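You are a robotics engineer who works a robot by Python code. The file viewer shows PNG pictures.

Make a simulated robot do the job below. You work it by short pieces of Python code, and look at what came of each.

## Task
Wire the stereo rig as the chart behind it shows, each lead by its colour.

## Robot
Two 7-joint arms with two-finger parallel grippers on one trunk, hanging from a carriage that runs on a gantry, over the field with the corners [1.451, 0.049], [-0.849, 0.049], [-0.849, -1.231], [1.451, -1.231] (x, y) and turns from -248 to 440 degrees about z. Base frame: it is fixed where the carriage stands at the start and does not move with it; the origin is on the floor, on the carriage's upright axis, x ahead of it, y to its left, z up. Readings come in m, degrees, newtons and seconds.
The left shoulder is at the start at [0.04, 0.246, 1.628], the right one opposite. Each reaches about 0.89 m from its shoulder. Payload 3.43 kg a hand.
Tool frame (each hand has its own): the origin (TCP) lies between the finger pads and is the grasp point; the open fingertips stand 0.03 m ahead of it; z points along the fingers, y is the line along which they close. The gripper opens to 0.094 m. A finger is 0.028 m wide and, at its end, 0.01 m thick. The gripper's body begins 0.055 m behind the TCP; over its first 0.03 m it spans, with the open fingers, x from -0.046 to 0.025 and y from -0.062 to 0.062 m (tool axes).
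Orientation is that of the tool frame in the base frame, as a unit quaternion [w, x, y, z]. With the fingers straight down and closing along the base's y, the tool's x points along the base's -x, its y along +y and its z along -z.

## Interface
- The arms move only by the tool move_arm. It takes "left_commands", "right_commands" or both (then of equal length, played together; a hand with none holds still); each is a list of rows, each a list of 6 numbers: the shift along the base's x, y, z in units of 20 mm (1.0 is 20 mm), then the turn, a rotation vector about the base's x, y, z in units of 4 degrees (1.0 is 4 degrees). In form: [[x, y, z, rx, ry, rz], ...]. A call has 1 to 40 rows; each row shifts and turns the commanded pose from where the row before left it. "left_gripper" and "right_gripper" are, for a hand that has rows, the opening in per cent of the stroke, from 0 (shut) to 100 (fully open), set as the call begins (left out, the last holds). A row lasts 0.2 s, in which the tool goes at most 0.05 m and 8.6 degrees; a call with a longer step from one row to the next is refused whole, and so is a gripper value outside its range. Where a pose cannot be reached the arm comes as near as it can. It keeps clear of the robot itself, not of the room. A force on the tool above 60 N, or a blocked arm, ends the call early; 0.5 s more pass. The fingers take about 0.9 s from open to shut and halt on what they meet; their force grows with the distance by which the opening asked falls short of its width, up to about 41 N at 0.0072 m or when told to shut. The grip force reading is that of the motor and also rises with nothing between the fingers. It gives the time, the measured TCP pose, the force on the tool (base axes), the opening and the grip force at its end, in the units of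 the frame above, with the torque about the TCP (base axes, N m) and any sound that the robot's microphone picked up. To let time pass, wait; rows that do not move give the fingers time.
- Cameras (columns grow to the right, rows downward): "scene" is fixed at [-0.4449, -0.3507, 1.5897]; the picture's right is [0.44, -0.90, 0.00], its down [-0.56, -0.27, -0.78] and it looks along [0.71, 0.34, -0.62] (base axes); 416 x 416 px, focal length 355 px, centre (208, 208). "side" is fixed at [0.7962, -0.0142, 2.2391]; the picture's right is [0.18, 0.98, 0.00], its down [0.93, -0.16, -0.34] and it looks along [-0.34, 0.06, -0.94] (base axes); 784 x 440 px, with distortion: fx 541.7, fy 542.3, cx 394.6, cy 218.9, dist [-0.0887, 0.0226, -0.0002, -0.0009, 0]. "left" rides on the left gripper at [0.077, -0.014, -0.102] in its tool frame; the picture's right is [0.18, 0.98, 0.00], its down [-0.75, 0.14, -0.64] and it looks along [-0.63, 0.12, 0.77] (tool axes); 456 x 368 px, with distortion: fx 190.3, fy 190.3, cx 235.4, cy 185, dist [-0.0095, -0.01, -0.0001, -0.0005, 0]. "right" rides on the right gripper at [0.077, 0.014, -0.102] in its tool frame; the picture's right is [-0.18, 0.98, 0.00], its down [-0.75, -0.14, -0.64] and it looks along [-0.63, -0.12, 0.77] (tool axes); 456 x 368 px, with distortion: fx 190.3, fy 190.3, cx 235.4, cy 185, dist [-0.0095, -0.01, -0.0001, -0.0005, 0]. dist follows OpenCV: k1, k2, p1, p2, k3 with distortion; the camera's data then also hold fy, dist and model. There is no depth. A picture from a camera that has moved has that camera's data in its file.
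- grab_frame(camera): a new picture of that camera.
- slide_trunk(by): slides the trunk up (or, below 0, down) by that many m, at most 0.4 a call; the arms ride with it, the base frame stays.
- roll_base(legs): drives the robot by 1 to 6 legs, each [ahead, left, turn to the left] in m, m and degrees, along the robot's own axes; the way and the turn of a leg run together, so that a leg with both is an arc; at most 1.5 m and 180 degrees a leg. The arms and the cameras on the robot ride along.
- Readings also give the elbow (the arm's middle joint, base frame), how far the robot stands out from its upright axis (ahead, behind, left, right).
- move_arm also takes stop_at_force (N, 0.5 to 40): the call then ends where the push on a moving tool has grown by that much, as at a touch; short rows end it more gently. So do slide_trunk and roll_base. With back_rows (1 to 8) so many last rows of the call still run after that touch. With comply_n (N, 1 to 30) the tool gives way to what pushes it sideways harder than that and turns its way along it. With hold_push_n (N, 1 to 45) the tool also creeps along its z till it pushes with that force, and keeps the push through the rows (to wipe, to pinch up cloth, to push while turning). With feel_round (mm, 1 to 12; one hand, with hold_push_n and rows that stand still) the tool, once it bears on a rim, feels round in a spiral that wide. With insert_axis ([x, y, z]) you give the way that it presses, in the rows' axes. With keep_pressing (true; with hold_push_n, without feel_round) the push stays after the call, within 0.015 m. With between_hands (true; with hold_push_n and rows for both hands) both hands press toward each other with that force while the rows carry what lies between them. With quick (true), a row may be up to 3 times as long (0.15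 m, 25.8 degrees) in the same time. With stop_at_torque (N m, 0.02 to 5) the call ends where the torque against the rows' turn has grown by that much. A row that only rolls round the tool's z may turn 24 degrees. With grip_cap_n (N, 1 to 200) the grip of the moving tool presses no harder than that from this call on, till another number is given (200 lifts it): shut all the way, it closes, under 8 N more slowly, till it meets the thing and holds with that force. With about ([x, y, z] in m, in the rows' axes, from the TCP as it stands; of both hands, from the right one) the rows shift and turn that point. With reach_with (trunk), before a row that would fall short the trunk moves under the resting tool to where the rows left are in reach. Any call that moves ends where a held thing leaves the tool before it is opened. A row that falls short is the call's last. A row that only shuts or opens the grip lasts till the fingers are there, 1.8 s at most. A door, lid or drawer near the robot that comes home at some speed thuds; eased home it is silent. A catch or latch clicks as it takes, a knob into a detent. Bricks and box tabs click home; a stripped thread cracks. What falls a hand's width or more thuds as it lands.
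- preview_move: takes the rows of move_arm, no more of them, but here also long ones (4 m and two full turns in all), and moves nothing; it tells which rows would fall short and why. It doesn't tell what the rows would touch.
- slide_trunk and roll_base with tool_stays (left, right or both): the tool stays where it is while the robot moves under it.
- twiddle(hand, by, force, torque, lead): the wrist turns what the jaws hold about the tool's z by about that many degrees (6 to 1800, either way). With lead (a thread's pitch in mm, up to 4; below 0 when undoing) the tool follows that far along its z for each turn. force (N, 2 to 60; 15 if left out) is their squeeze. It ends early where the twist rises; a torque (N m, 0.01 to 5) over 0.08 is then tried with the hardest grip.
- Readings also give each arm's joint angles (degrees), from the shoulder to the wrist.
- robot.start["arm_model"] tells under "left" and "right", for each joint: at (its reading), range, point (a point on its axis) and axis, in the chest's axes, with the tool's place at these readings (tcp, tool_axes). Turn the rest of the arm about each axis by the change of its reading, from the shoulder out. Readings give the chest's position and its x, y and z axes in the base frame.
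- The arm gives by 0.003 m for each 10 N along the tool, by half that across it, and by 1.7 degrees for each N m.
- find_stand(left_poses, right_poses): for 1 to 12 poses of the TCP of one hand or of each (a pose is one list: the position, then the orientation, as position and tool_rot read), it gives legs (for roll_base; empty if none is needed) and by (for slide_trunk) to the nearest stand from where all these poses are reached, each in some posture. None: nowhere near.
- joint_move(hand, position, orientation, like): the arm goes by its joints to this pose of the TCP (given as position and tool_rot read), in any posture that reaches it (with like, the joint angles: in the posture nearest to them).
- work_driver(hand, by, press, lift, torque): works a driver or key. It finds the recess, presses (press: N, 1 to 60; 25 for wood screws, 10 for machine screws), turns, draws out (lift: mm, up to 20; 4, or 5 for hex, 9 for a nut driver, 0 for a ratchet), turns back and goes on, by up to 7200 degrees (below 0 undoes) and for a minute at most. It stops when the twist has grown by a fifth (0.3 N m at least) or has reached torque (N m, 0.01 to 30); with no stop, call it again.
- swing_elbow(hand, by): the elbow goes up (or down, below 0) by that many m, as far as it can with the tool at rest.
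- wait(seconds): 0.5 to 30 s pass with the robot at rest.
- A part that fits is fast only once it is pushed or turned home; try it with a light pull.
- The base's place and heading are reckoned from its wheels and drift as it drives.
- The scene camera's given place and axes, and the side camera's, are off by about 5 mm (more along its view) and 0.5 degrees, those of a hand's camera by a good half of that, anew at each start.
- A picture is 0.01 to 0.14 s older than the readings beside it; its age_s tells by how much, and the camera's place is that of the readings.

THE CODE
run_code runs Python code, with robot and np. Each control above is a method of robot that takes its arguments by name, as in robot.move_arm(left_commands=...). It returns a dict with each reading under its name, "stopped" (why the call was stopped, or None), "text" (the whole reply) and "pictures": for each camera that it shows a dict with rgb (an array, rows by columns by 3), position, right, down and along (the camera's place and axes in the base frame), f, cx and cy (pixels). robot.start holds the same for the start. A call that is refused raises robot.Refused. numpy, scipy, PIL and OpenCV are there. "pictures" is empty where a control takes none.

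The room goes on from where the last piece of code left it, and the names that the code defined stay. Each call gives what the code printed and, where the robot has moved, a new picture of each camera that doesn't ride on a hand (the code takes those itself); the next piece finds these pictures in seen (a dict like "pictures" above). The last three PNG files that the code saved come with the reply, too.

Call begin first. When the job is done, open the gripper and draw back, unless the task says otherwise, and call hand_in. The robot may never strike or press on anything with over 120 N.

Request:
begin()

```text
The code runs in /workdir/runs/start0.
clock: 0.0
left_position: [0.5832, 0.1898, 1.2249]
left_tool_rot: [0.0, -0.001, 1.0, 0.0]
left_wrist_force: [-0.5, 0.3, -0.3]
left_wrist_torque: [-0.01, 0.0, -0.01]
left_finger_gap: 0.0942
left_grip_force: 0.0
left_joint angles: [28.8, -4.8, 0.6, 76.8, -16.2, -106.3, 17.3]
left_elbow: [0.2305, 0.2188, 1.3498]
right_position: [0.5809, -0.2729, 1.2019]
right_tool_rot: [0.001, 0.0, 1.0, -0.001]
right_wrist_force: [0.3, -0.3, 0.4]
right_wrist_torque: [0.0, -0.01, 0.02]
right_finger_gap: 0.0943
right_grip_force: 0.1
right_joint angles: [27.6, 0.0, 6.9, 75.5, -14.0, -103.3, 7.5]
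right_elbow: [0.2238, -0.2506, 1.3411]
trunk travel left (down, up): [-0.781, 0.0]
robot x, y, heading: [0.0013, 0.0013, 0.3]
stands out: [0.631, 0.094, 0.308, 0.334]
chest position: [-0.0005, 0.0004, 1.6278]
chest axes: [[1.0, 0.0, 0.0], [0.0, 1.0, 0.0], [0.0, 0.0, 1.0]]
at 0 s; pictures: scene, side
```

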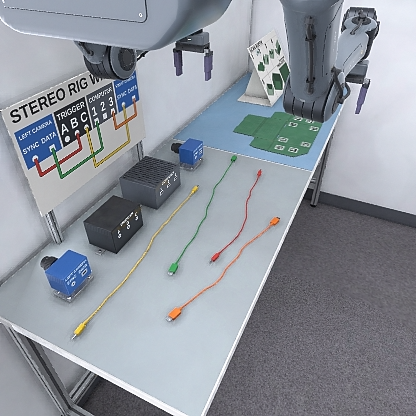

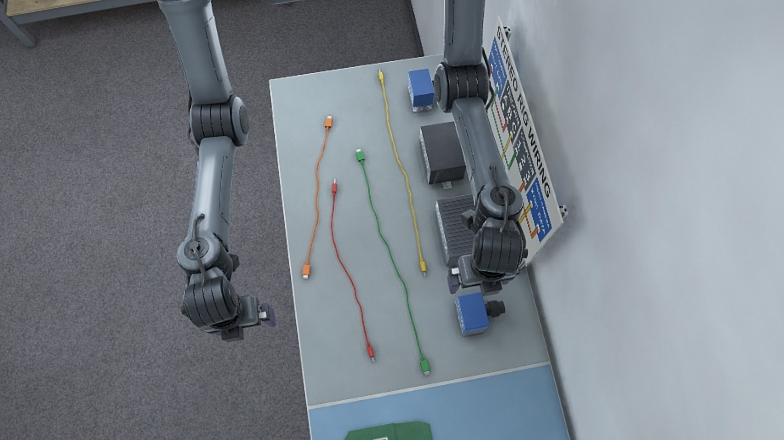

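```python
from PIL import Image
import cv2, json
print(robot.start.keys())
print(json.dumps(robot.start['arm_model'],default=str))
def save(p,name,scale=2,box=None):
    im=Image.fromarray(p['rgb'] if isinstance(p,dict) else p)
    if box: im=im.crop(box)
    im=im.resize((int(im.width*scale),int(im.height*scale)),Image.LANCZOS); im.save(name)
def grab(c):
    r=robot.grab_frame(camera=c)
    return r['pictures'][c]
S0=robot.start['pictures']
print({k:v for k,v in S0['scene'].items() if k!='rgb'})
print({k:v for k,v in S0['side'].items() if k!='rgb'})
save(S0['scene'],'a.png',2.5)
L=grab('left');R=grab('right')
print({k:v for k,v in L.items() if k!='rgb'})
save(np.hstack([L['rgb'],R['rgb']]),'b.png',2)
save(S0['side'],'c.png',3,(250,0,600,440))
```

```text
dict_keys(['stopped', 'text', 'clock', 'left_position', 'left_tool_rot', 'left_wrist_force', 'left_wrist_torque', 'left_finger_gap', 'left_grip_force', 'left_joint angles', 'left_elbow', 'right_position', 'right_tool_rot', 'right_wrist_force', 'right_wrist_torque', 'right_finger_gap', 'right_grip_force', 'right_joint angles', 'right_elbow', 'trunk travel left (down, up)', 'robot x, y, heading', 'stands out', 'chest position', 'chest axes', 'pictures', 'arm_model'])
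{"left": {"at": [28.81, -4.78, 0.58, 76.8, -16.16, -106.26, 17.33], "range": [[-66.0, 170.0], [-23.0, 147.0], [-147.0, 147.0], [2.0, 144.0], [-84.0, 84.0], [-115.0, 115.0], [-172.0, 172.0]], "point": [[0.04, 0.1732, 0.0], [0.04, 0.2462, 0.0], [0.0888, 0.2377, -0.0887], [0.2301, 0.2183, -0.2808], [0.5111, 0.2131, -0.2347], [0.5827, 0.1907, -0.2128], [0.5827, 0.1907, -0.2678]], "axis": [[0.0, -1.0, 0.0], [0.8763, 0.0, 0.4819], [-0.4802, 0.0833, 0.8732], [-0.0312, -0.9965, 0.0779], [-0.2673, 0.0834, 0.96], [-0.298, -0.9546, -0.0001], [0.0, 0.0, 1.0]], "slides": [false, false, false, false, false, false, false], "tcp": [0.5827, 0.1907, -0.4028], "tool_axes": [[-1.0, 0.0001, 0.0], [0.0001, 1.0, 0.0], [0.0, 0.0, -1.0]]}, "right": {"at": [27.58, 0.02, 6.92, 75.46, -13.99, -103.25, 7.49], "range": [[-66.0, 170.0], [-23.0, 147.0], [-147.0, 147.0], [2.0, 144.0], [-84.0, 84.0], [-115.0, 115.0], [-172.0, 172.0]], "point": [[0.04, -0.1732, 0.0], [0.04, -0.2462, 0.0], [0.0871, -0.2462, -0.0901], [0.2244, -0.2501, -0.2859], [0.5054, -0.2822, -0.2534], [0.5809, -0.2723, -0.2355], [0.5809, -0.2723, -0.2905]], "axis": [[0.0, -1.0, 0.0], [-0.8864, 0.0, -0.463], [0.463, -0.0004, -0.8864], [-0.107, -0.9927, -0.0555], [0.2273, 0.0299, -0.9734], [0.1302, -0.9915, 0.0], [0.0, 0.0, -1.0]], "slides": [false, false, false, false, false, false, false], "tcp": [0.5809, -0.2723, -0.4255], "tool_axes": [[-1.0, 0.0001, 0.0], [0.0001, 1.0, 0.0], [0.0, 0.0, -1.0]]}}
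{'position': array([-0.4449, -0.3507,  1.5897]), 'right': array([ 0.4365, -0.8997,  0.    ]), 'down': array([-0.5584, -0.2709, -0.7841]), 'along': array([ 0.7055,  0.3423, -0.6206]), 'f': 354.8, 'cx': 208.0, 'cy': 208.0, 'age_s': 0.073}
{'position': array([ 0.7962, -0.0142,  2.2391]), 'right': array([0.1754, 0.9845, 0.    ]), 'down': array([ 0.9252, -0.1649, -0.3417]), 'along': array([-0.3364,  0.0599, -0.9398]), 'f': 541.7, 'cx': 394.6, 'cy': 218.9, 'fy': 542.3, 'dist': array([-0.0887,  0.0226, -0.0002, -0.0009,  0.    ]), 'model': 'radial', 'age_s': 0.08}
{'position': array([0.5041, 0.1773, 1.326 ]), 'right': array([-1.838e-01,  9.829e-01,  2.000e-04]), 'down': array([0.7525, 0.1406, 0.6434]), 'along': array([ 0.6325,  0.1185, -0.7655]), 'f': 190.3, 'cx': 235.4, 'cy': 185.0, 'fy': 190.3, 'dist': array([-0.0095, -0.01  , -0.0001, -0.0005,  0.    ]), 'model': 'radial', 'age_s': 0.02}
at 0 s; pictures: a.png, b.png, c.png
```

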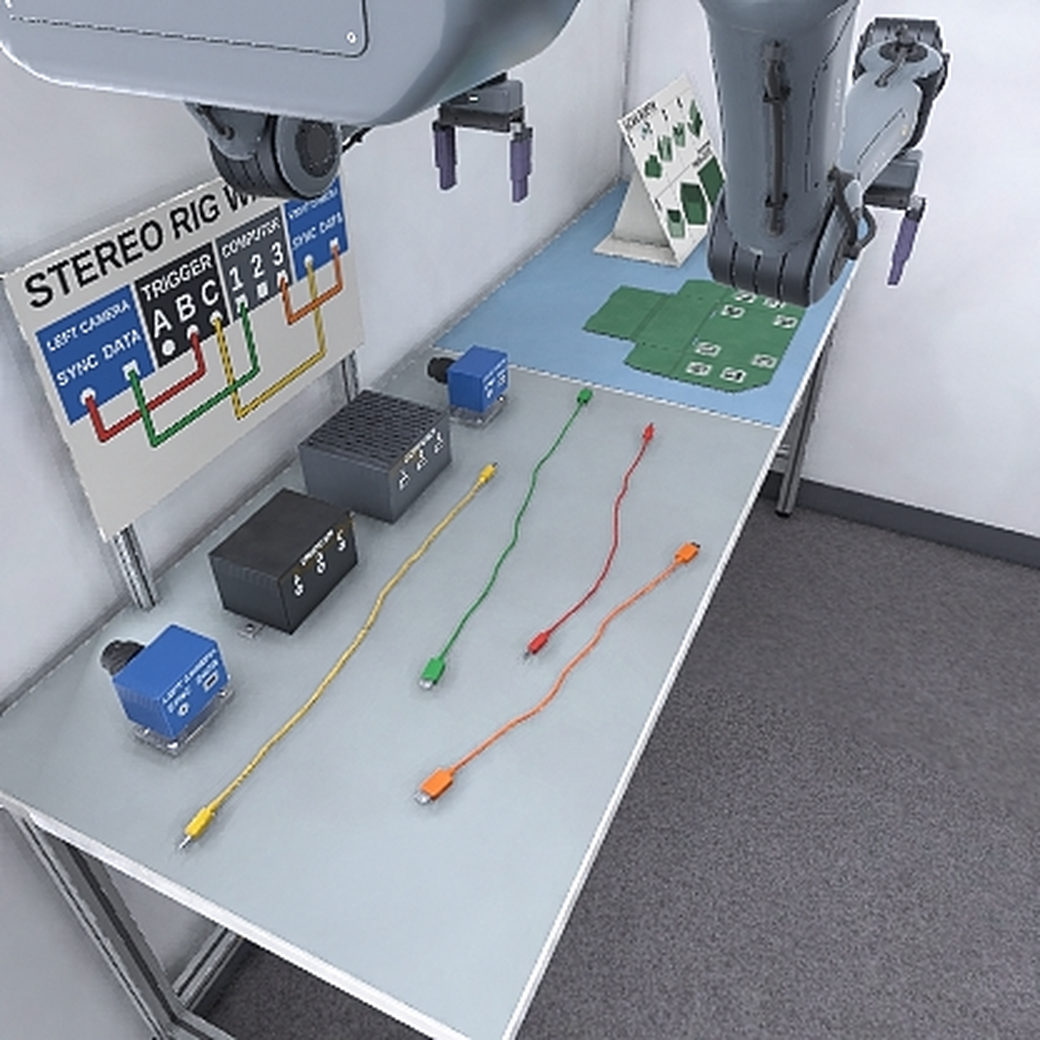

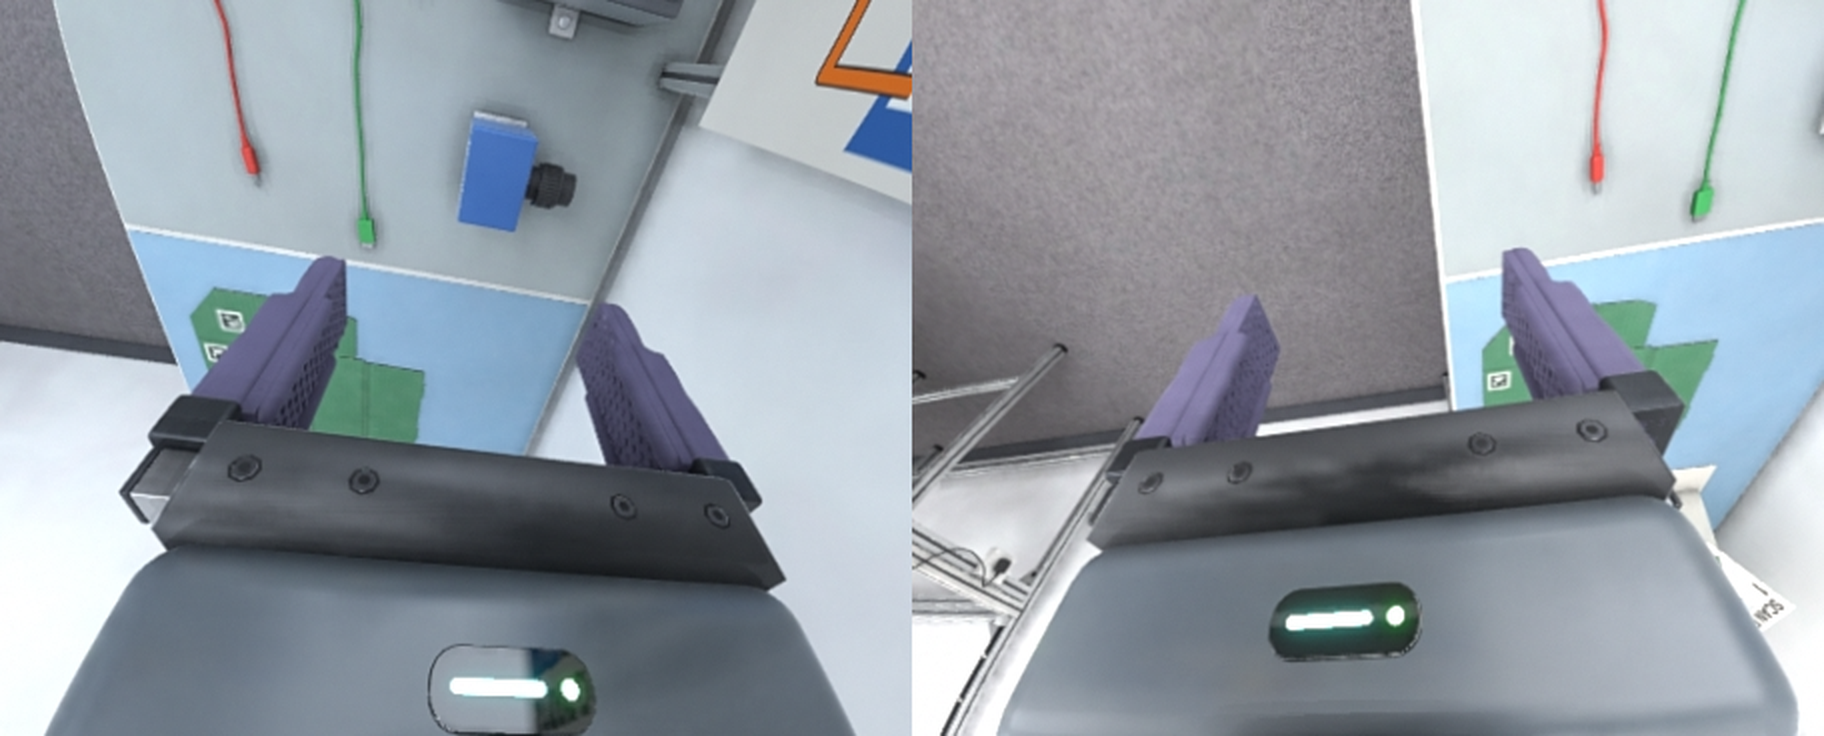

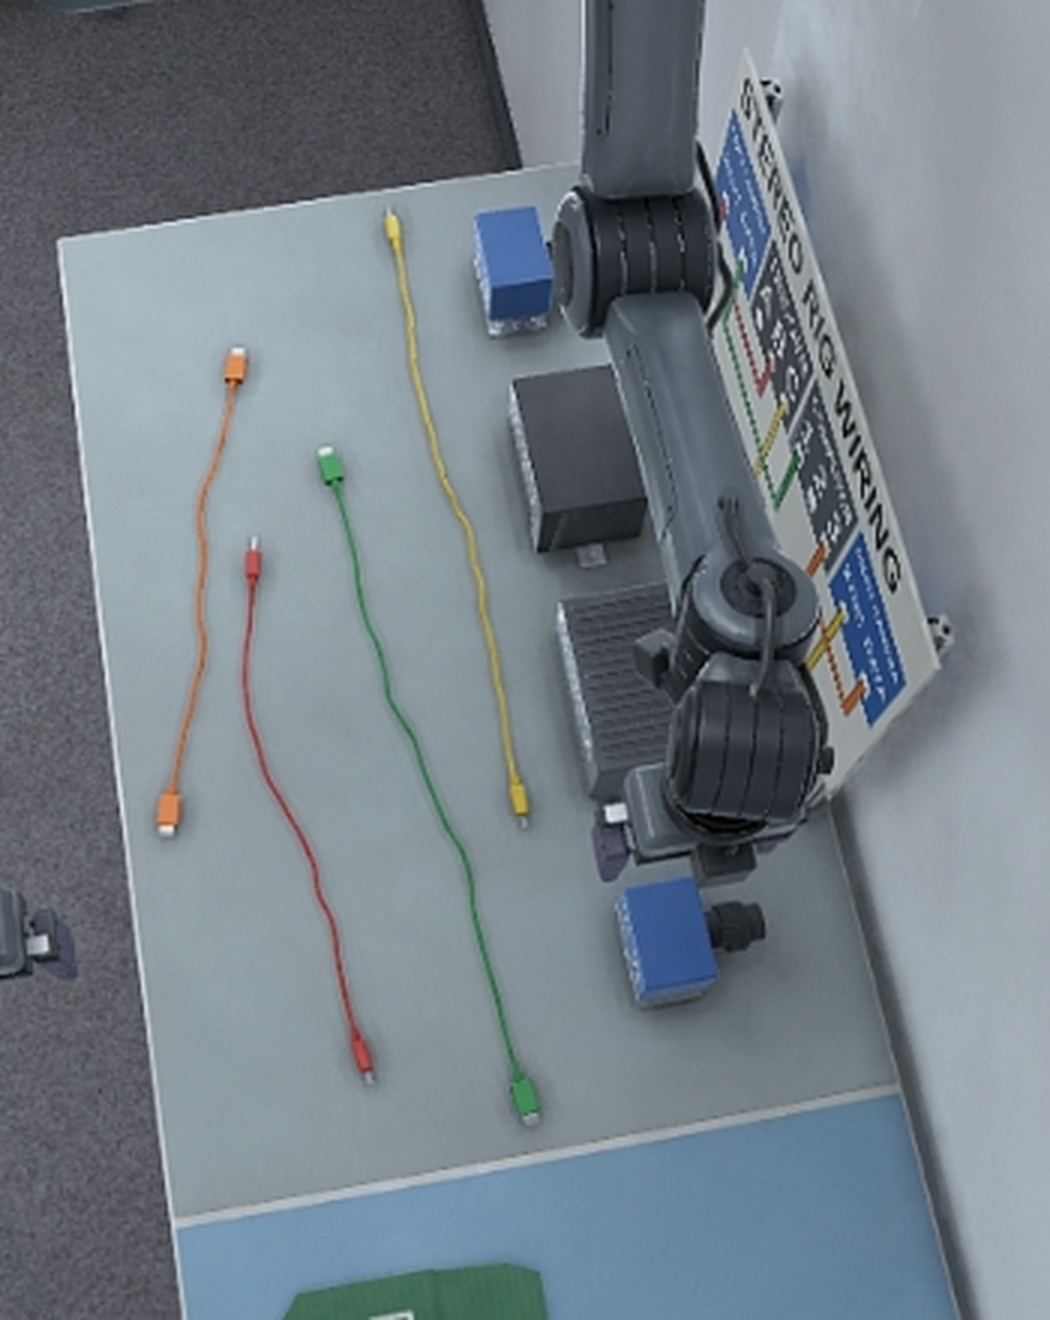

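```python
from scipy.spatial.transform import Rotation as Rot
def Kd(p):
    K=np.array([[p['f'],0,p['cx']],[0,p.get('fy',p['f']),p['cy']],[0,0,1.]])
    return K,np.array(p.get('dist',np.zeros(5)),float)
def Rc(p): return np.array([p['right'],p['down'],p['along']],float).T
def ray(p,u,v):
    K,d=Kd(p)
    x=cv2.undistortPoints(np.array([[[u,v]]],float),K,d)[0,0]
    r=Rc(p)@np.array([x[0],x[1],1.]); return np.array(p['position'],float),r/np.linalg.norm(r)
def proj(p,X):
    K,d=Kd(p); X=np.atleast_2d(np.array(X,float))
    Xc=(X-p['position'])@Rc(p)
    uv,_=cv2.projectPoints(Xc,np.zeros(3),np.zeros(3),K,d); return uv.reshape(-1,2)
def tri(obs):
    A=np.zeros((3,3));b=np.zeros(3)
    for p,u,v in obs:
        o,r=ray(p,u,v);M=np.eye(3)-np.outer(r,r);A+=M;b+=M@o
    X=np.linalg.solve(A,b)
    return X,[np.round(proj(p,X)[0]-[u,v],1) for p,u,v in obs]
def onz(p,u,v,z):
    o,r=ray(p,u,v);return o+r*(z-o[2])/r[2]
def ony(p,u,v,y):
    o,r=ray(p,u,v);return o+r*(y-o[1])/r[1]
np.set_printoptions(precision=4,suppress=True,linewidth=160)
sc=S0['scene'];sd=S0['side']
pts={'y1':((200,823),(393,230)),'y2':((487,473),(518,801)),'g1':((433,670),(330,467)),'g2':((585,397),(525,1097)),'r1':((539,642),(253,563)),'r2':((649,434),(362,1057)),'o1':((437,783),(236,367)),'o2':((686,552),(169,808)),
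'tc':((507,1040),(58,240)),'trigTopFrontRight':((352,512),(541,513)),'Lcam top front left':((163,704),(474,212)),'Rcam tfr':((508,354),(637,965))}
for k,(a,b) in pts.items():
    X,e=tri([(sc,a[0]/2.5,a[1]/2.5),(sd,250+b[0]/3,b[1]/3)]);print(k,X,e)
save(sc,'a.png',6,(0,60,160,230))
```

```text
y1 [-0.1523  0.1154  0.864 ] [array([1.2, 0.2]), array([ 0.7, -0.6])]
y2 [0.4481 0.1273 0.871 ] [array([1.7, 0.3]), array([ 1.9, -1.2])]
g1 [0.1003 0.014  0.8681] [array([1.4, 0.2]), array([ 1.1, -0.7])]
g2 [0.6964 0.0838 0.8733] [array([1.2, 0.2]), array([ 1.7, -1. ])]
r1 [ 0.1861 -0.0713  0.87  ] [array([1. , 0.1]), array([ 0.9, -0.5])]
r2 [ 0.641  -0.0422  0.8721] [array([1.3, 0.1]), array([ 1.8, -0.9])]
o1 [-0.0217 -0.0601  0.8673] [array([1. , 0.2]), array([ 0.7, -0.4])]
o2 [ 0.4033 -0.1735  0.8732] [array([1.4, 0.1]), array([ 1.5, -0.6])]
tc [-0.1967 -0.2192  0.8682] [array([-0.1, -0. ]), array([-0.,  0.])]
trigTopFrontRight [0.2157 0.1874 0.9445] [array([1.1, 0.3]), array([ 1. , -0.8])]
Lcam top front left [-0.1029  0.1848  0.9426] [array([-0., -0.]), array([-0.,  0.])]
Rcam tfr [0.6195 0.1822 0.9625] [array([0.8, 0.2]), array([ 1.1, -0.7])]
at 0 s; pictures: a.png
```

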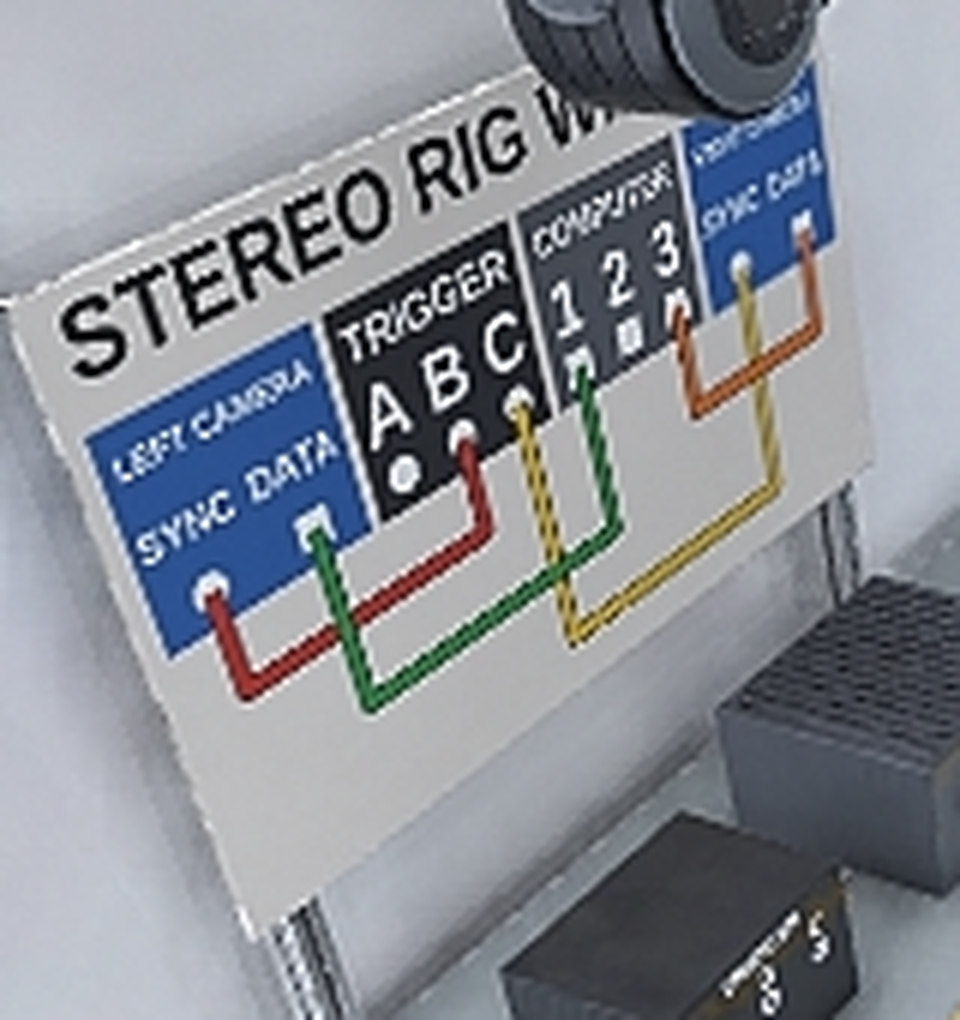

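```python
import time
for k,(a,b) in {'chartTL':((3,274),(748,48)),'chartBR':((364,344),(828,797))}.items():
    X,e=tri([(sc,a[0]/2.5,a[1]/2.5),(sd,250+b[0]/3,b[1]/3)]);print(k,X,e)
r=robot.roll_base(legs=[[0.26,-0.52,0]])
print(r['text'])
```

```text
chartTL [0.0183 0.3635 1.2803] [array([2.1, 1. ]), array([ 1. , -1.7])]
chartBR [0.5169 0.3623 0.9844] [array([1.8, 0.5]), array([ 2.2, -1.8])]
clock: 3.4
left_position: [0.8367, -0.336, 1.2258]
left_tool_rot: [0.0, 0.01, 1.0, 0.0]
left_wrist_force: [0.0, -0.2, 0.6]
left_wrist_torque: [-0.01, -0.01, 0.01]
left_finger_gap: 0.0942
left_grip_force: 0.1
left_joint angles: [28.8, -4.8, 0.6, 76.8, -16.2, -106.3, 17.3]
left_elbow: [0.4842, -0.3031, 1.3461]
right_position: [0.826, -0.7994, 1.2012]
right_tool_rot: [0.0, 0.01, 1.0, 0.001]
right_wrist_force: [0.5, -0.7, -0.5]
right_wrist_torque: [0.0, 0.01, -0.02]
right_finger_gap: 0.0943
right_grip_force: 0.1
right_joint angles: [27.6, 0.0, 6.9, 75.5, -14.0, -103.3, 7.5]
right_elbow: [0.4714, -0.7685, 1.342]
trunk travel left (down, up): [-0.781, 0.0]
robot x, y, heading: [0.2537, -0.5158, -1.2]
stands out: [0.631, 0.094, 0.308, 0.334]
chest position: [0.2516, -0.5148, 1.6275]
chest axes: [[0.9998, -0.0204, 0.0001], [0.0204, 0.9998, 0.0], [-0.0001, 0.0, 1.0]]
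at 3 s; pictures: scene, side
```

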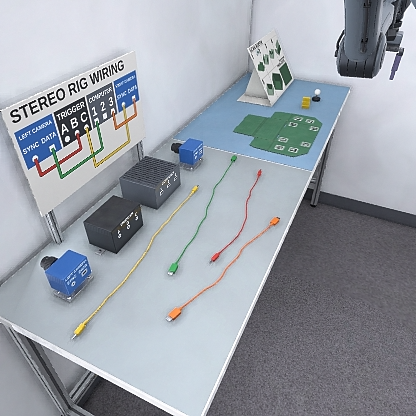

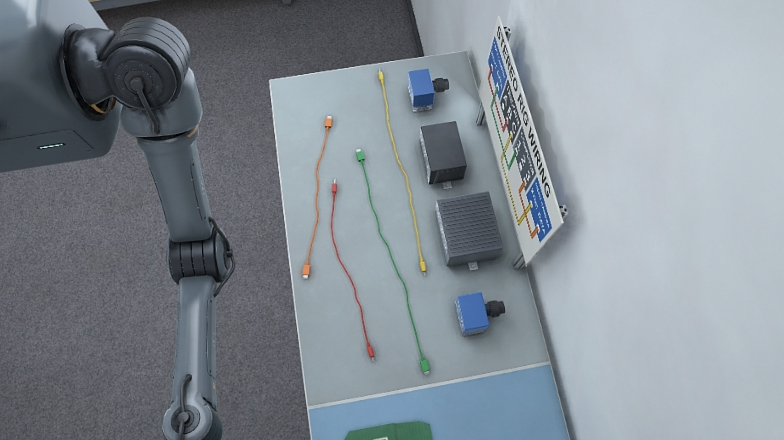

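```python
S1=dict(seen)
r=robot.roll_base(legs=[[0,0,91.2]])
print(r['text'])
save(S1['scene'],'a.png',6,(0,45,160,230))
```

```text
clock: 7.5
left_position: [0.0892, 0.0766, 1.2255]
left_tool_rot: [0.0, -0.689, 0.725, 0.001]
left_wrist_force: [-0.4, -0.3, 0.3]
left_wrist_torque: [0.01, -0.02, -0.01]
left_finger_gap: 0.0942
left_grip_force: 0.1
left_joint angles: [28.8, -4.8, 0.6, 76.8, -16.2, -106.2, 17.3]
left_elbow: [0.0457, -0.2737, 1.3497]
right_position: [0.552, 0.0514, 1.2039]
right_tool_rot: [-0.001, -0.689, 0.725, 0.0]
right_wrist_force: [-0.1, 0.0, 0.1]
right_wrist_torque: [0.01, 0.0, 0.0]
right_finger_gap: 0.0943
right_grip_force: 0.0
right_joint angles: [27.6, 0.1, 6.9, 75.4, -14.0, -103.3, 7.5]
right_elbow: [0.5122, -0.3092, 1.3407]
trunk travel left (down, up): [-0.781, 0.0]
robot x, y, heading: [0.2534, -0.5155, 87.1]
stands out: [0.631, 0.094, 0.308, 0.334]
chest position: [0.2515, -0.5147, 1.6275]
chest axes: [[0.0501, 0.9987, 0.0], [-0.9987, 0.0501, 0.0001], [0.0001, 0.0, 1.0]]
at 7 s; pictures: scene, side, a.png
```

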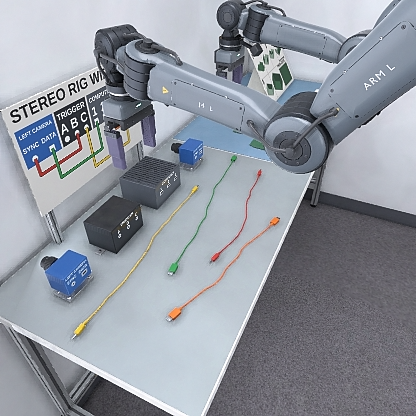

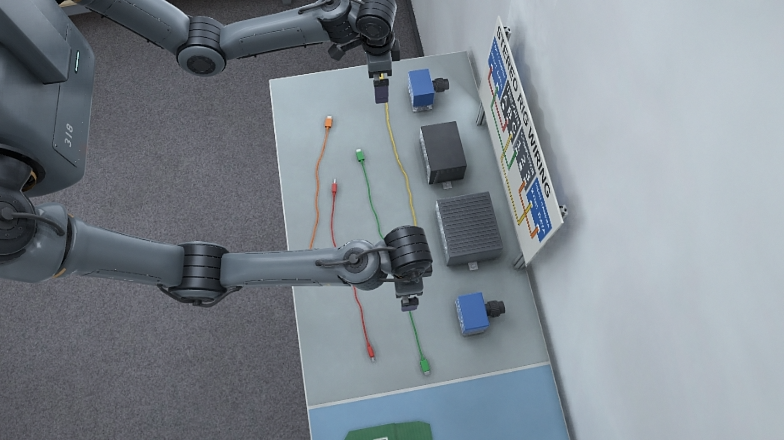

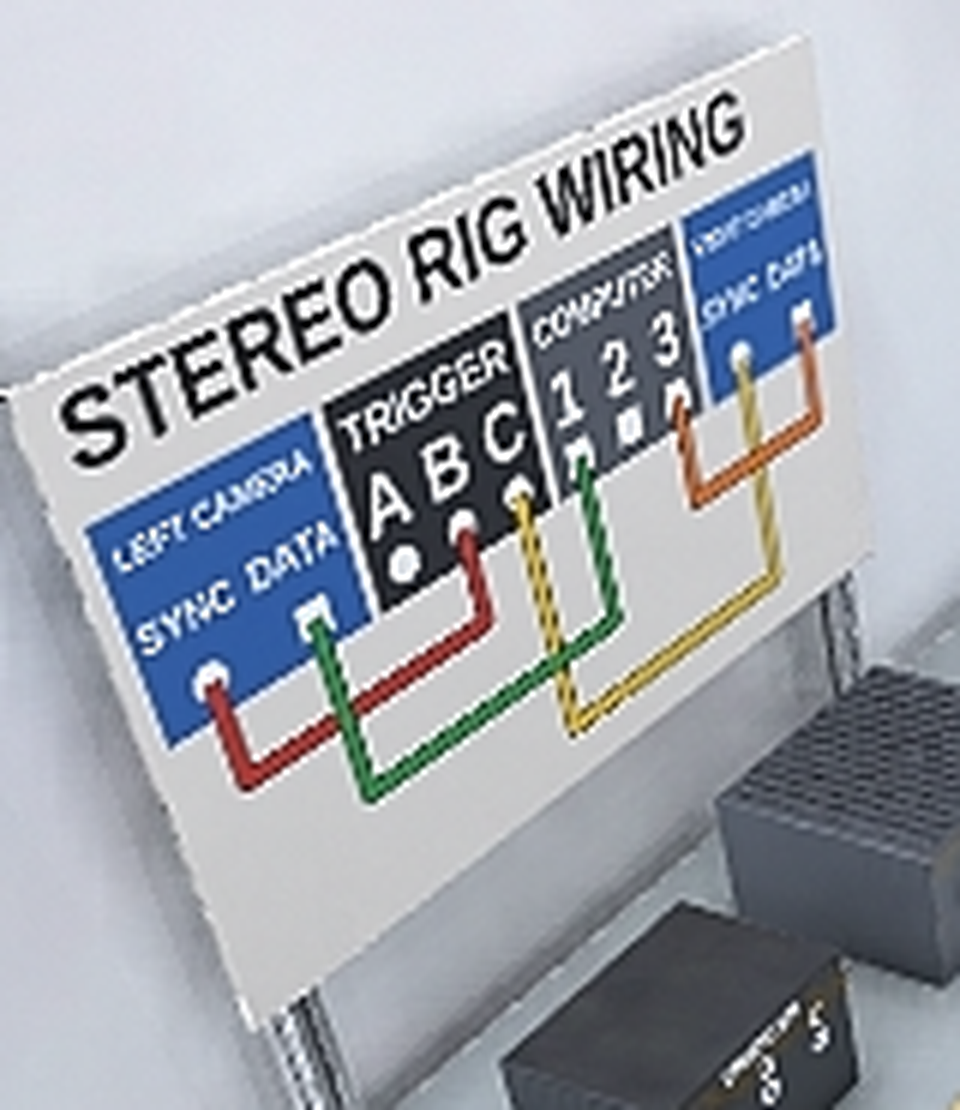

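```python
ST={}
def upd(r):
    for k,v in r.items():
        if k not in('pictures','text'): ST[k]=v
    return r
def q2R(q): return Rot.from_quat([q[1],q[2],q[3],q[0]]).as_matrix()
def R2q(R):
    q=Rot.from_matrix(R).as_quat(); return [q[3],q[0],q[1],q[2]]
def pose(h): return np.array(ST[h+'_position'],float),q2R(ST[h+'_tool_rot'])
def Rz(a): return Rot.from_euler('z',a,degrees=True).as_matrix()
def Rx(a): return Rot.from_euler('x',a,degrees=True).as_matrix()
def Ry(a): return Rot.from_euler('y',a,degrees=True).as_matrix()
RD=np.diag([-1.,1,-1])
def ori(head=90,tilt=0,roll=0):
    # head: direction (deg) of the tool's -x ("ahead"); tilt>0: fingers swing toward ahead
    return Rz(head)@Rx(roll)@Ry(-tilt)@RD
def rows_for(tg,step=0.03,astep=6,n=None):
    d={}
    N=1
    for h,(p,R) in tg.items():
        p0,R0=pose(h)
        dp=np.array(p,float)-p0 if p is not None else np.zeros(3)
        rv=np.degrees(Rot.from_matrix(R@R0.T).as_rotvec()) if R is not None else np.zeros(3)
        d[h]=(dp,rv); N=max(N,int(np.ceil(np.linalg.norm(dp)/step)),int(np.ceil(np.linalg.norm(rv)/astep)))
    if n: N=max(N,n)
    return {h+'_commands':[list(np.r_[dp/N/0.02,rv/N/4])]*N for h,(dp,rv) in d.items()}
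def show(hs=('left','right')):
    for h in hs:
        p,R=pose(h)
        print(h,p,'head %.1f'%np.degrees(np.arctan2(-R[1,0],-R[0,0])),'z',R[:,2].round(3),'F',ST[h+'_wrist_force'],'T',ST[h+'_wrist_torque'],'gap',ST[h+'_finger_gap'],'gf',ST[h+'_grip_force'],'J',ST[h+'_joint angles'])
def extra(r):
    keys=set(robot.start.keys())
    for l in r['text'].split('\n'):
        if l.split(':')[0] not in keys: print('  >',l)
def go(left=None,right=None,step=0.03,astep=6,n=None,still=0,quiet=False,**kw):
    tg={h:v for h,v in(('left',left),('right',right)) if v is not None}
    a=rows_for(tg,step,astep,n)
    for k in a: a[k]=a[k]+[[0]*6]*still
    r=upd(robot.move_arm(**a,**kw))
    if r['stopped']: print('STOPPED',r['stopped'])
    if not quiet: extra(r); show(tg.keys())
    return r
def prev(left=None,right=None):
    tg={h:v for h,v in(('left',left),('right',right)) if v is not None}
    r=robot.preview_move(**rows_for(tg,0.04,8)); print(r['text'])
r=upd(robot.roll_base(legs=[[0.08,-0.01,2.9]]))
r=upd(robot.slide_trunk(by=-0.1))
print(r['text'])
print(ori(90,0),pose('left')[1])
prev(left=([-0.07,0.08,1.08],ori(90,40)),right=([0.58,0.08,1.08],ori(90,40)))
```

```text
clock: 10.6
left_position: [0.0717, 0.1477, 1.1273]
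left_tool_rot: [0.0, 0.708, -0.706, 0.0]
left_wrist_force: [-0.5, 0.2, -1.4]
left_wrist_torque: [0.03, -0.04, -0.01]
left_finger_gap: 0.0942
left_grip_force: 0.1
left_joint angles: [28.8, -4.9, 0.8, 76.9, -16.8, -106.4, 17.8]
left_elbow: [0.0446, -0.2031, 1.2484]
right_position: [0.5343, 0.1488, 1.1032]
right_tool_rot: [0.0, 0.708, -0.707, -0.001]
right_wrist_force: [-0.7, 0.6, 0.5]
right_wrist_torque: [0.0, 0.01, -0.02]
right_finger_gap: 0.0943
right_grip_force: 0.1
right_joint angles: [27.5, 0.1, 6.4, 75.6, -12.5, -103.3, 6.3]
right_elbow: [0.514, -0.2106, 1.2391]
trunk travel left (down, up): [-0.681, 0.1]
robot x, y, heading: [0.2651, -0.4348, 90.0]
stands out: [0.631, 0.094, 0.308, 0.334]
chest position: [0.2629, -0.434, 1.5288]
chest axes: [[-0.0018, 1.0, 0.0001], [-1.0, -0.0018, 0.0], [0.0, -0.0001, 1.0]]
[[-0. -1.  0.]
 [-1.  0.  0.]
 [ 0.  0. -1.]] [[ 0.0028 -1.      0.    ]
 [-1.     -0.0028 -0.    ]
 [ 0.      0.     -1.    ]]
every row is in reach
at 11 s; pictures: scene, side
```

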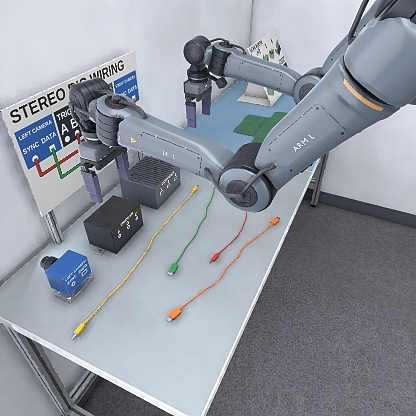

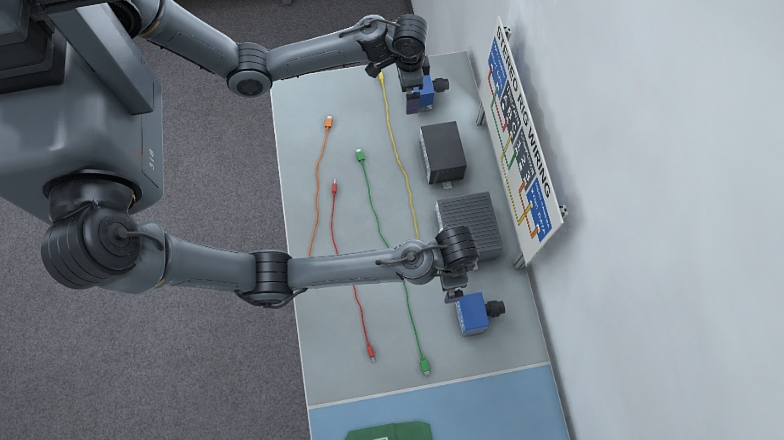

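```python
go(left=([-0.07,0.10,1.08],ori(90,30)),right=([0.58,0.10,1.08],ori(90,30)))
go(left=([-0.07,0.12,0.98],ori(90,30)),right=([0.58,0.12,0.98],ori(90,30)),step=0.02)
V={}
def both(tag):
    V['L'+tag]=grab('left');V['R'+tag]=grab('right')
    return V['L'+tag],V['R'+tag]
L,R=both('1')
save(L['rgb'][:260],'a.png',3);save(R['rgb'][:260],'b.png',3)
```

```text
> left joints allow a turn about the tool's z of: [270.0, -70.0]
  > right joints allow a turn about the tool's z of: [60.0, -280.0]
left [-0.0704  0.1017  1.0775] head 89.9 z [-0.004  0.499 -0.867] F [0.2, -0.1, -0.5] T [0.0, 0.0, -0.02] gap 0.0942 gf 0.2 J [4.5, -0.5, 18.4, 98.7, -25.1, -72.6, 7.0]
right [0.5812 0.0997 1.0773] head 90.1 z [ 0.001  0.496 -0.868] F [0.6, 0.5, 0.4] T [0.01, 0.01, 0.02] gap 0.0943 gf 0.0 J [3.6, -2.5, 16.2, 100.1, -17.5, -73.5, 1.2]
  > left joints allow a turn about the tool's z of: [300.0, -60.0]
  > right joints allow a turn about the tool's z of: [50.0, -310.0]
left [-0.071   0.1214  0.9792] head 90.1 z [ 0.005  0.5   -0.866] F [-0.4, -0.3, 0.1] T [0.0, 0.0, -0.01] gap 0.0942 gf 0.1 J [6.3, 4.8, 11.2, 79.7, -16.5, -56.0, 5.4]
right [0.5788 0.1192 0.9824] head 89.9 z [-0.004  0.501 -0.865] F [0.0, 0.2, -0.2] T [0.0, 0.0, 0.0] gap 0.0943 gf 0.0 J [5.5, 2.8, 10.1, 81.4, -12.5, -56.9, 2.6]
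at 14 s; pictures: scene, side, a.png, b.png
```

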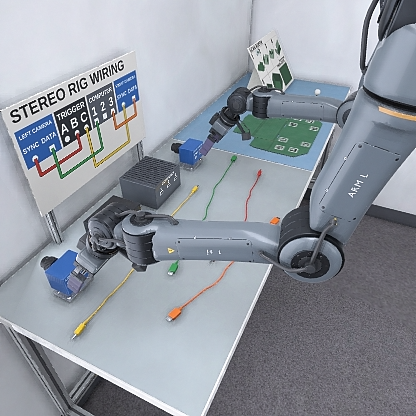

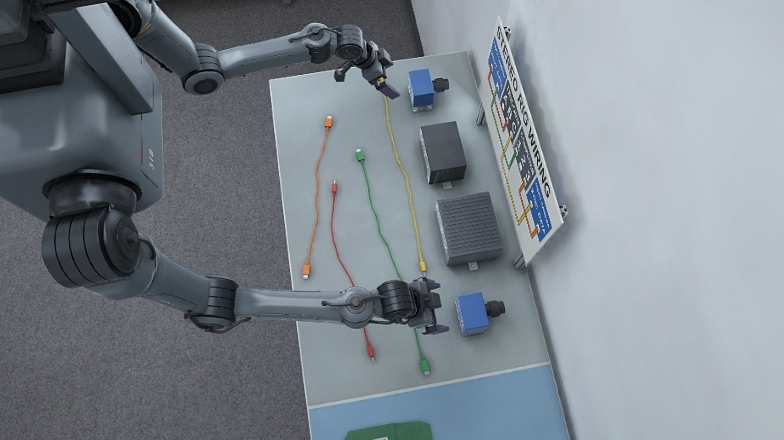

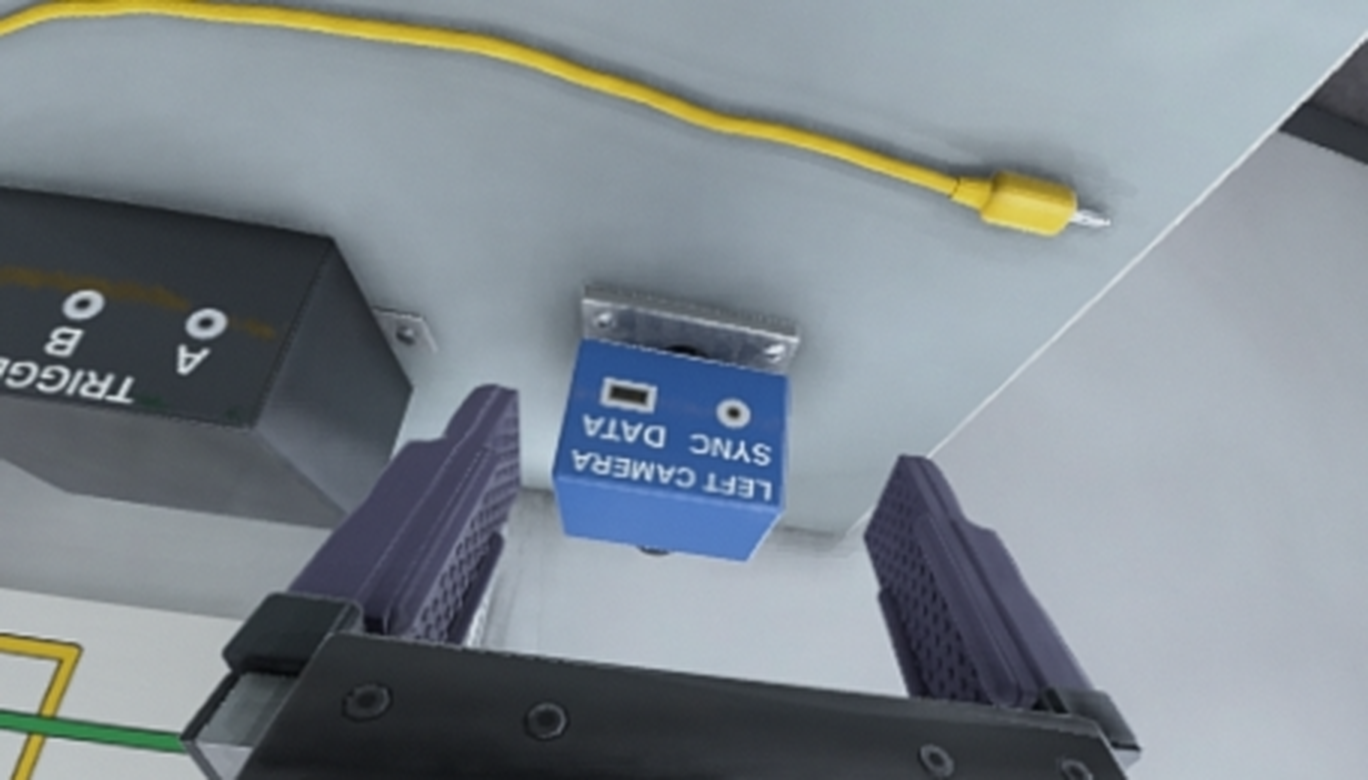

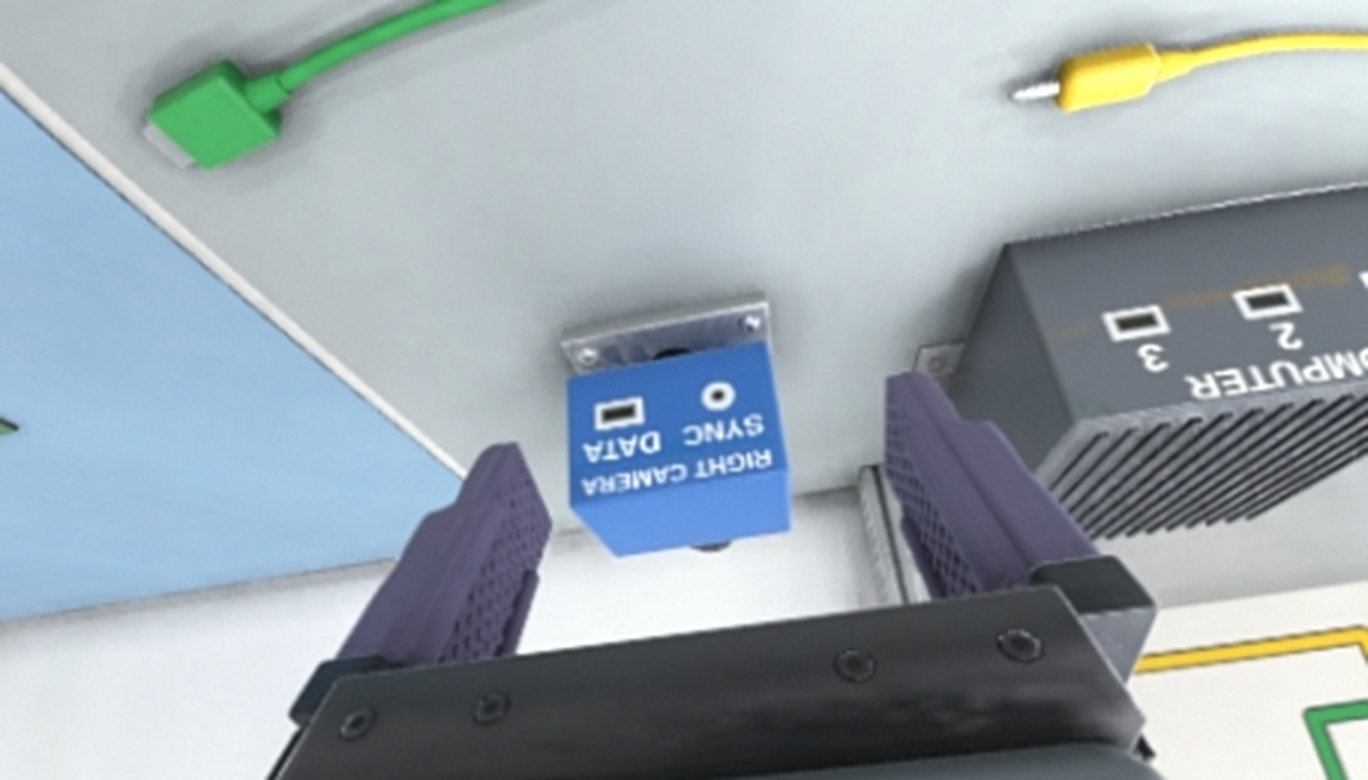

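```python
VIEWS={'left':[],'right':[]}
def snap(h,store=True):
    r=robot.grab_frame(camera=h); p=r['pictures'][h]
    p['tp'],p['tR']=pose(h); p['hand']=h
    if store: VIEWS[h].append(p)
    return p
snap('left');snap('right')
plan=[(([-0.10,0.09,0.99],ori(60,20)),([0.55,0.09,0.99],ori(60,20))),
      (([-0.02,0.09,0.99],ori(120,20)),([0.62,0.09,0.99],ori(120,20))),
      (([-0.06,0.13,0.97],ori(90,0)),([0.58,0.13,0.97],ori(90,0))),
      (([0.02,0.11,0.98],ori(90,40)),([0.50,0.11,0.98],ori(90,40))),
      (([0.10,0.09,0.99],ori(60,20)),([0.44,0.09,0.99],ori(120,20))),
      ]
for l,r_ in plan:
    go(left=l,right=r_,still=2,quiet=True); show(); snap('left');snap('right')
def sheet(ps,name,cols=3,scale=1.3,h=260):
    ims=[p['rgb'][:h] if isinstance(p,dict) else p for p in ps]
    while len(ims)%cols: ims.append(np.zeros_like(ims[0]))
    save(np.vstack([np.hstack(ims[i:i+cols]) for i in range(0,len(ims),cols)]),name,scale)
sheet(VIEWS['left'],'a.png');sheet(VIEWS['right'],'b.png')
```

```text
left [-0.1005  0.0889  0.9912] head 60.0 z [ 0.172  0.302 -0.938] F [0.6, 0.0, -0.8] T [-0.01, 0.05, -0.01] gap 0.0942 gf 0.0 J [13.5, 7.0, 26.3, 73.2, -53.8, -68.7, -3.6]
right [0.5499 0.0892 0.9885] head 60.0 z [ 0.175  0.299 -0.938] F [-0.5, -0.6, 0.2] T [0.0, 0.01, 0.0] gap 0.0943 gf 0.1 J [6.8, 5.5, -9.1, 84.0, 22.4, -72.9, 17.1]
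left [-0.0195  0.0906  0.9911] head 120.2 z [-0.174  0.293 -0.94 ] F [0.2, -0.3, 0.3] T [0.0, 0.0, 0.0] gap 0.0942 gf 0.1 J [7.0, 9.8, -11.6, 84.8, 8.4, -74.8, 33.5]
right [0.6194 0.0892 0.9914] head 120.1 z [-0.167  0.294 -0.941] F [0.1, 0.3, -0.6] T [0.0, 0.0, 0.01] gap 0.0943 gf 0.1 J [13.8, -1.1, 32.7, 77.0, -39.0, -75.3, -23.5]
left [-0.0573  0.1288  0.9681] head 89.9 z [ 0.007 -0.001 -1.   ] F [0.0, 0.3, -0.7] T [0.01, -0.02, 0.0] gap 0.0942 gf 0.0 J [25.7, 5.9, 7.5, 56.1, -17.6, -82.1, 7.9]
right [0.5819 0.1311 0.9708] head 89.9 z [-0.001 -0.004 -1.   ] F [-0.5, 0.4, -0.4] T [0.02, -0.02, -0.04] gap 0.0943 gf 0.0 J [25.8, 4.7, 7.4, 56.4, -8.5, -82.7, -0.2]
left [0.0177 0.1096 0.9812] head 89.9 z [-0.004  0.64  -0.769] F [-0.2, -0.2, -0.7] T [0.01, 0.02, 0.0] gap 0.0942 gf 0.0 J [-0.6, 7.6, -7.9, 86.3, -0.7, -45.3, 11.3]
right [0.498  0.1112 0.9785] head 89.8 z [ 0.002  0.646 -0.763] F [0.3, 0.1, 0.3] T [0.0, 0.02, -0.01] gap 0.0943 gf 0.0 J [-0.9, 1.7, -3.6, 85.4, 1.7, -44.3, 2.7]
left [0.1012 0.0901 0.9892] head 59.5 z [ 0.172  0.298 -0.939] F [-0.6, -0.3, -0.7] T [-0.01, 0.02, 0.0] gap 0.0942 gf 0.0 J [8.6, 1.6, -3.3, 82.1, -32.6, -69.2, 5.4]
right [0.4403 0.0897 0.9888] head 120.1 z [-0.17   0.296 -0.94 ] F [1.1, 0.4, -0.2] T [-0.01, -0.04, 0.01] gap 0.0943 gf 0.1 J [7.2, -1.4, 1.7, 83.1, -27.6, -71.0, -4.1]
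at 25 s; pictures: scene, side, a.png, b.png
```

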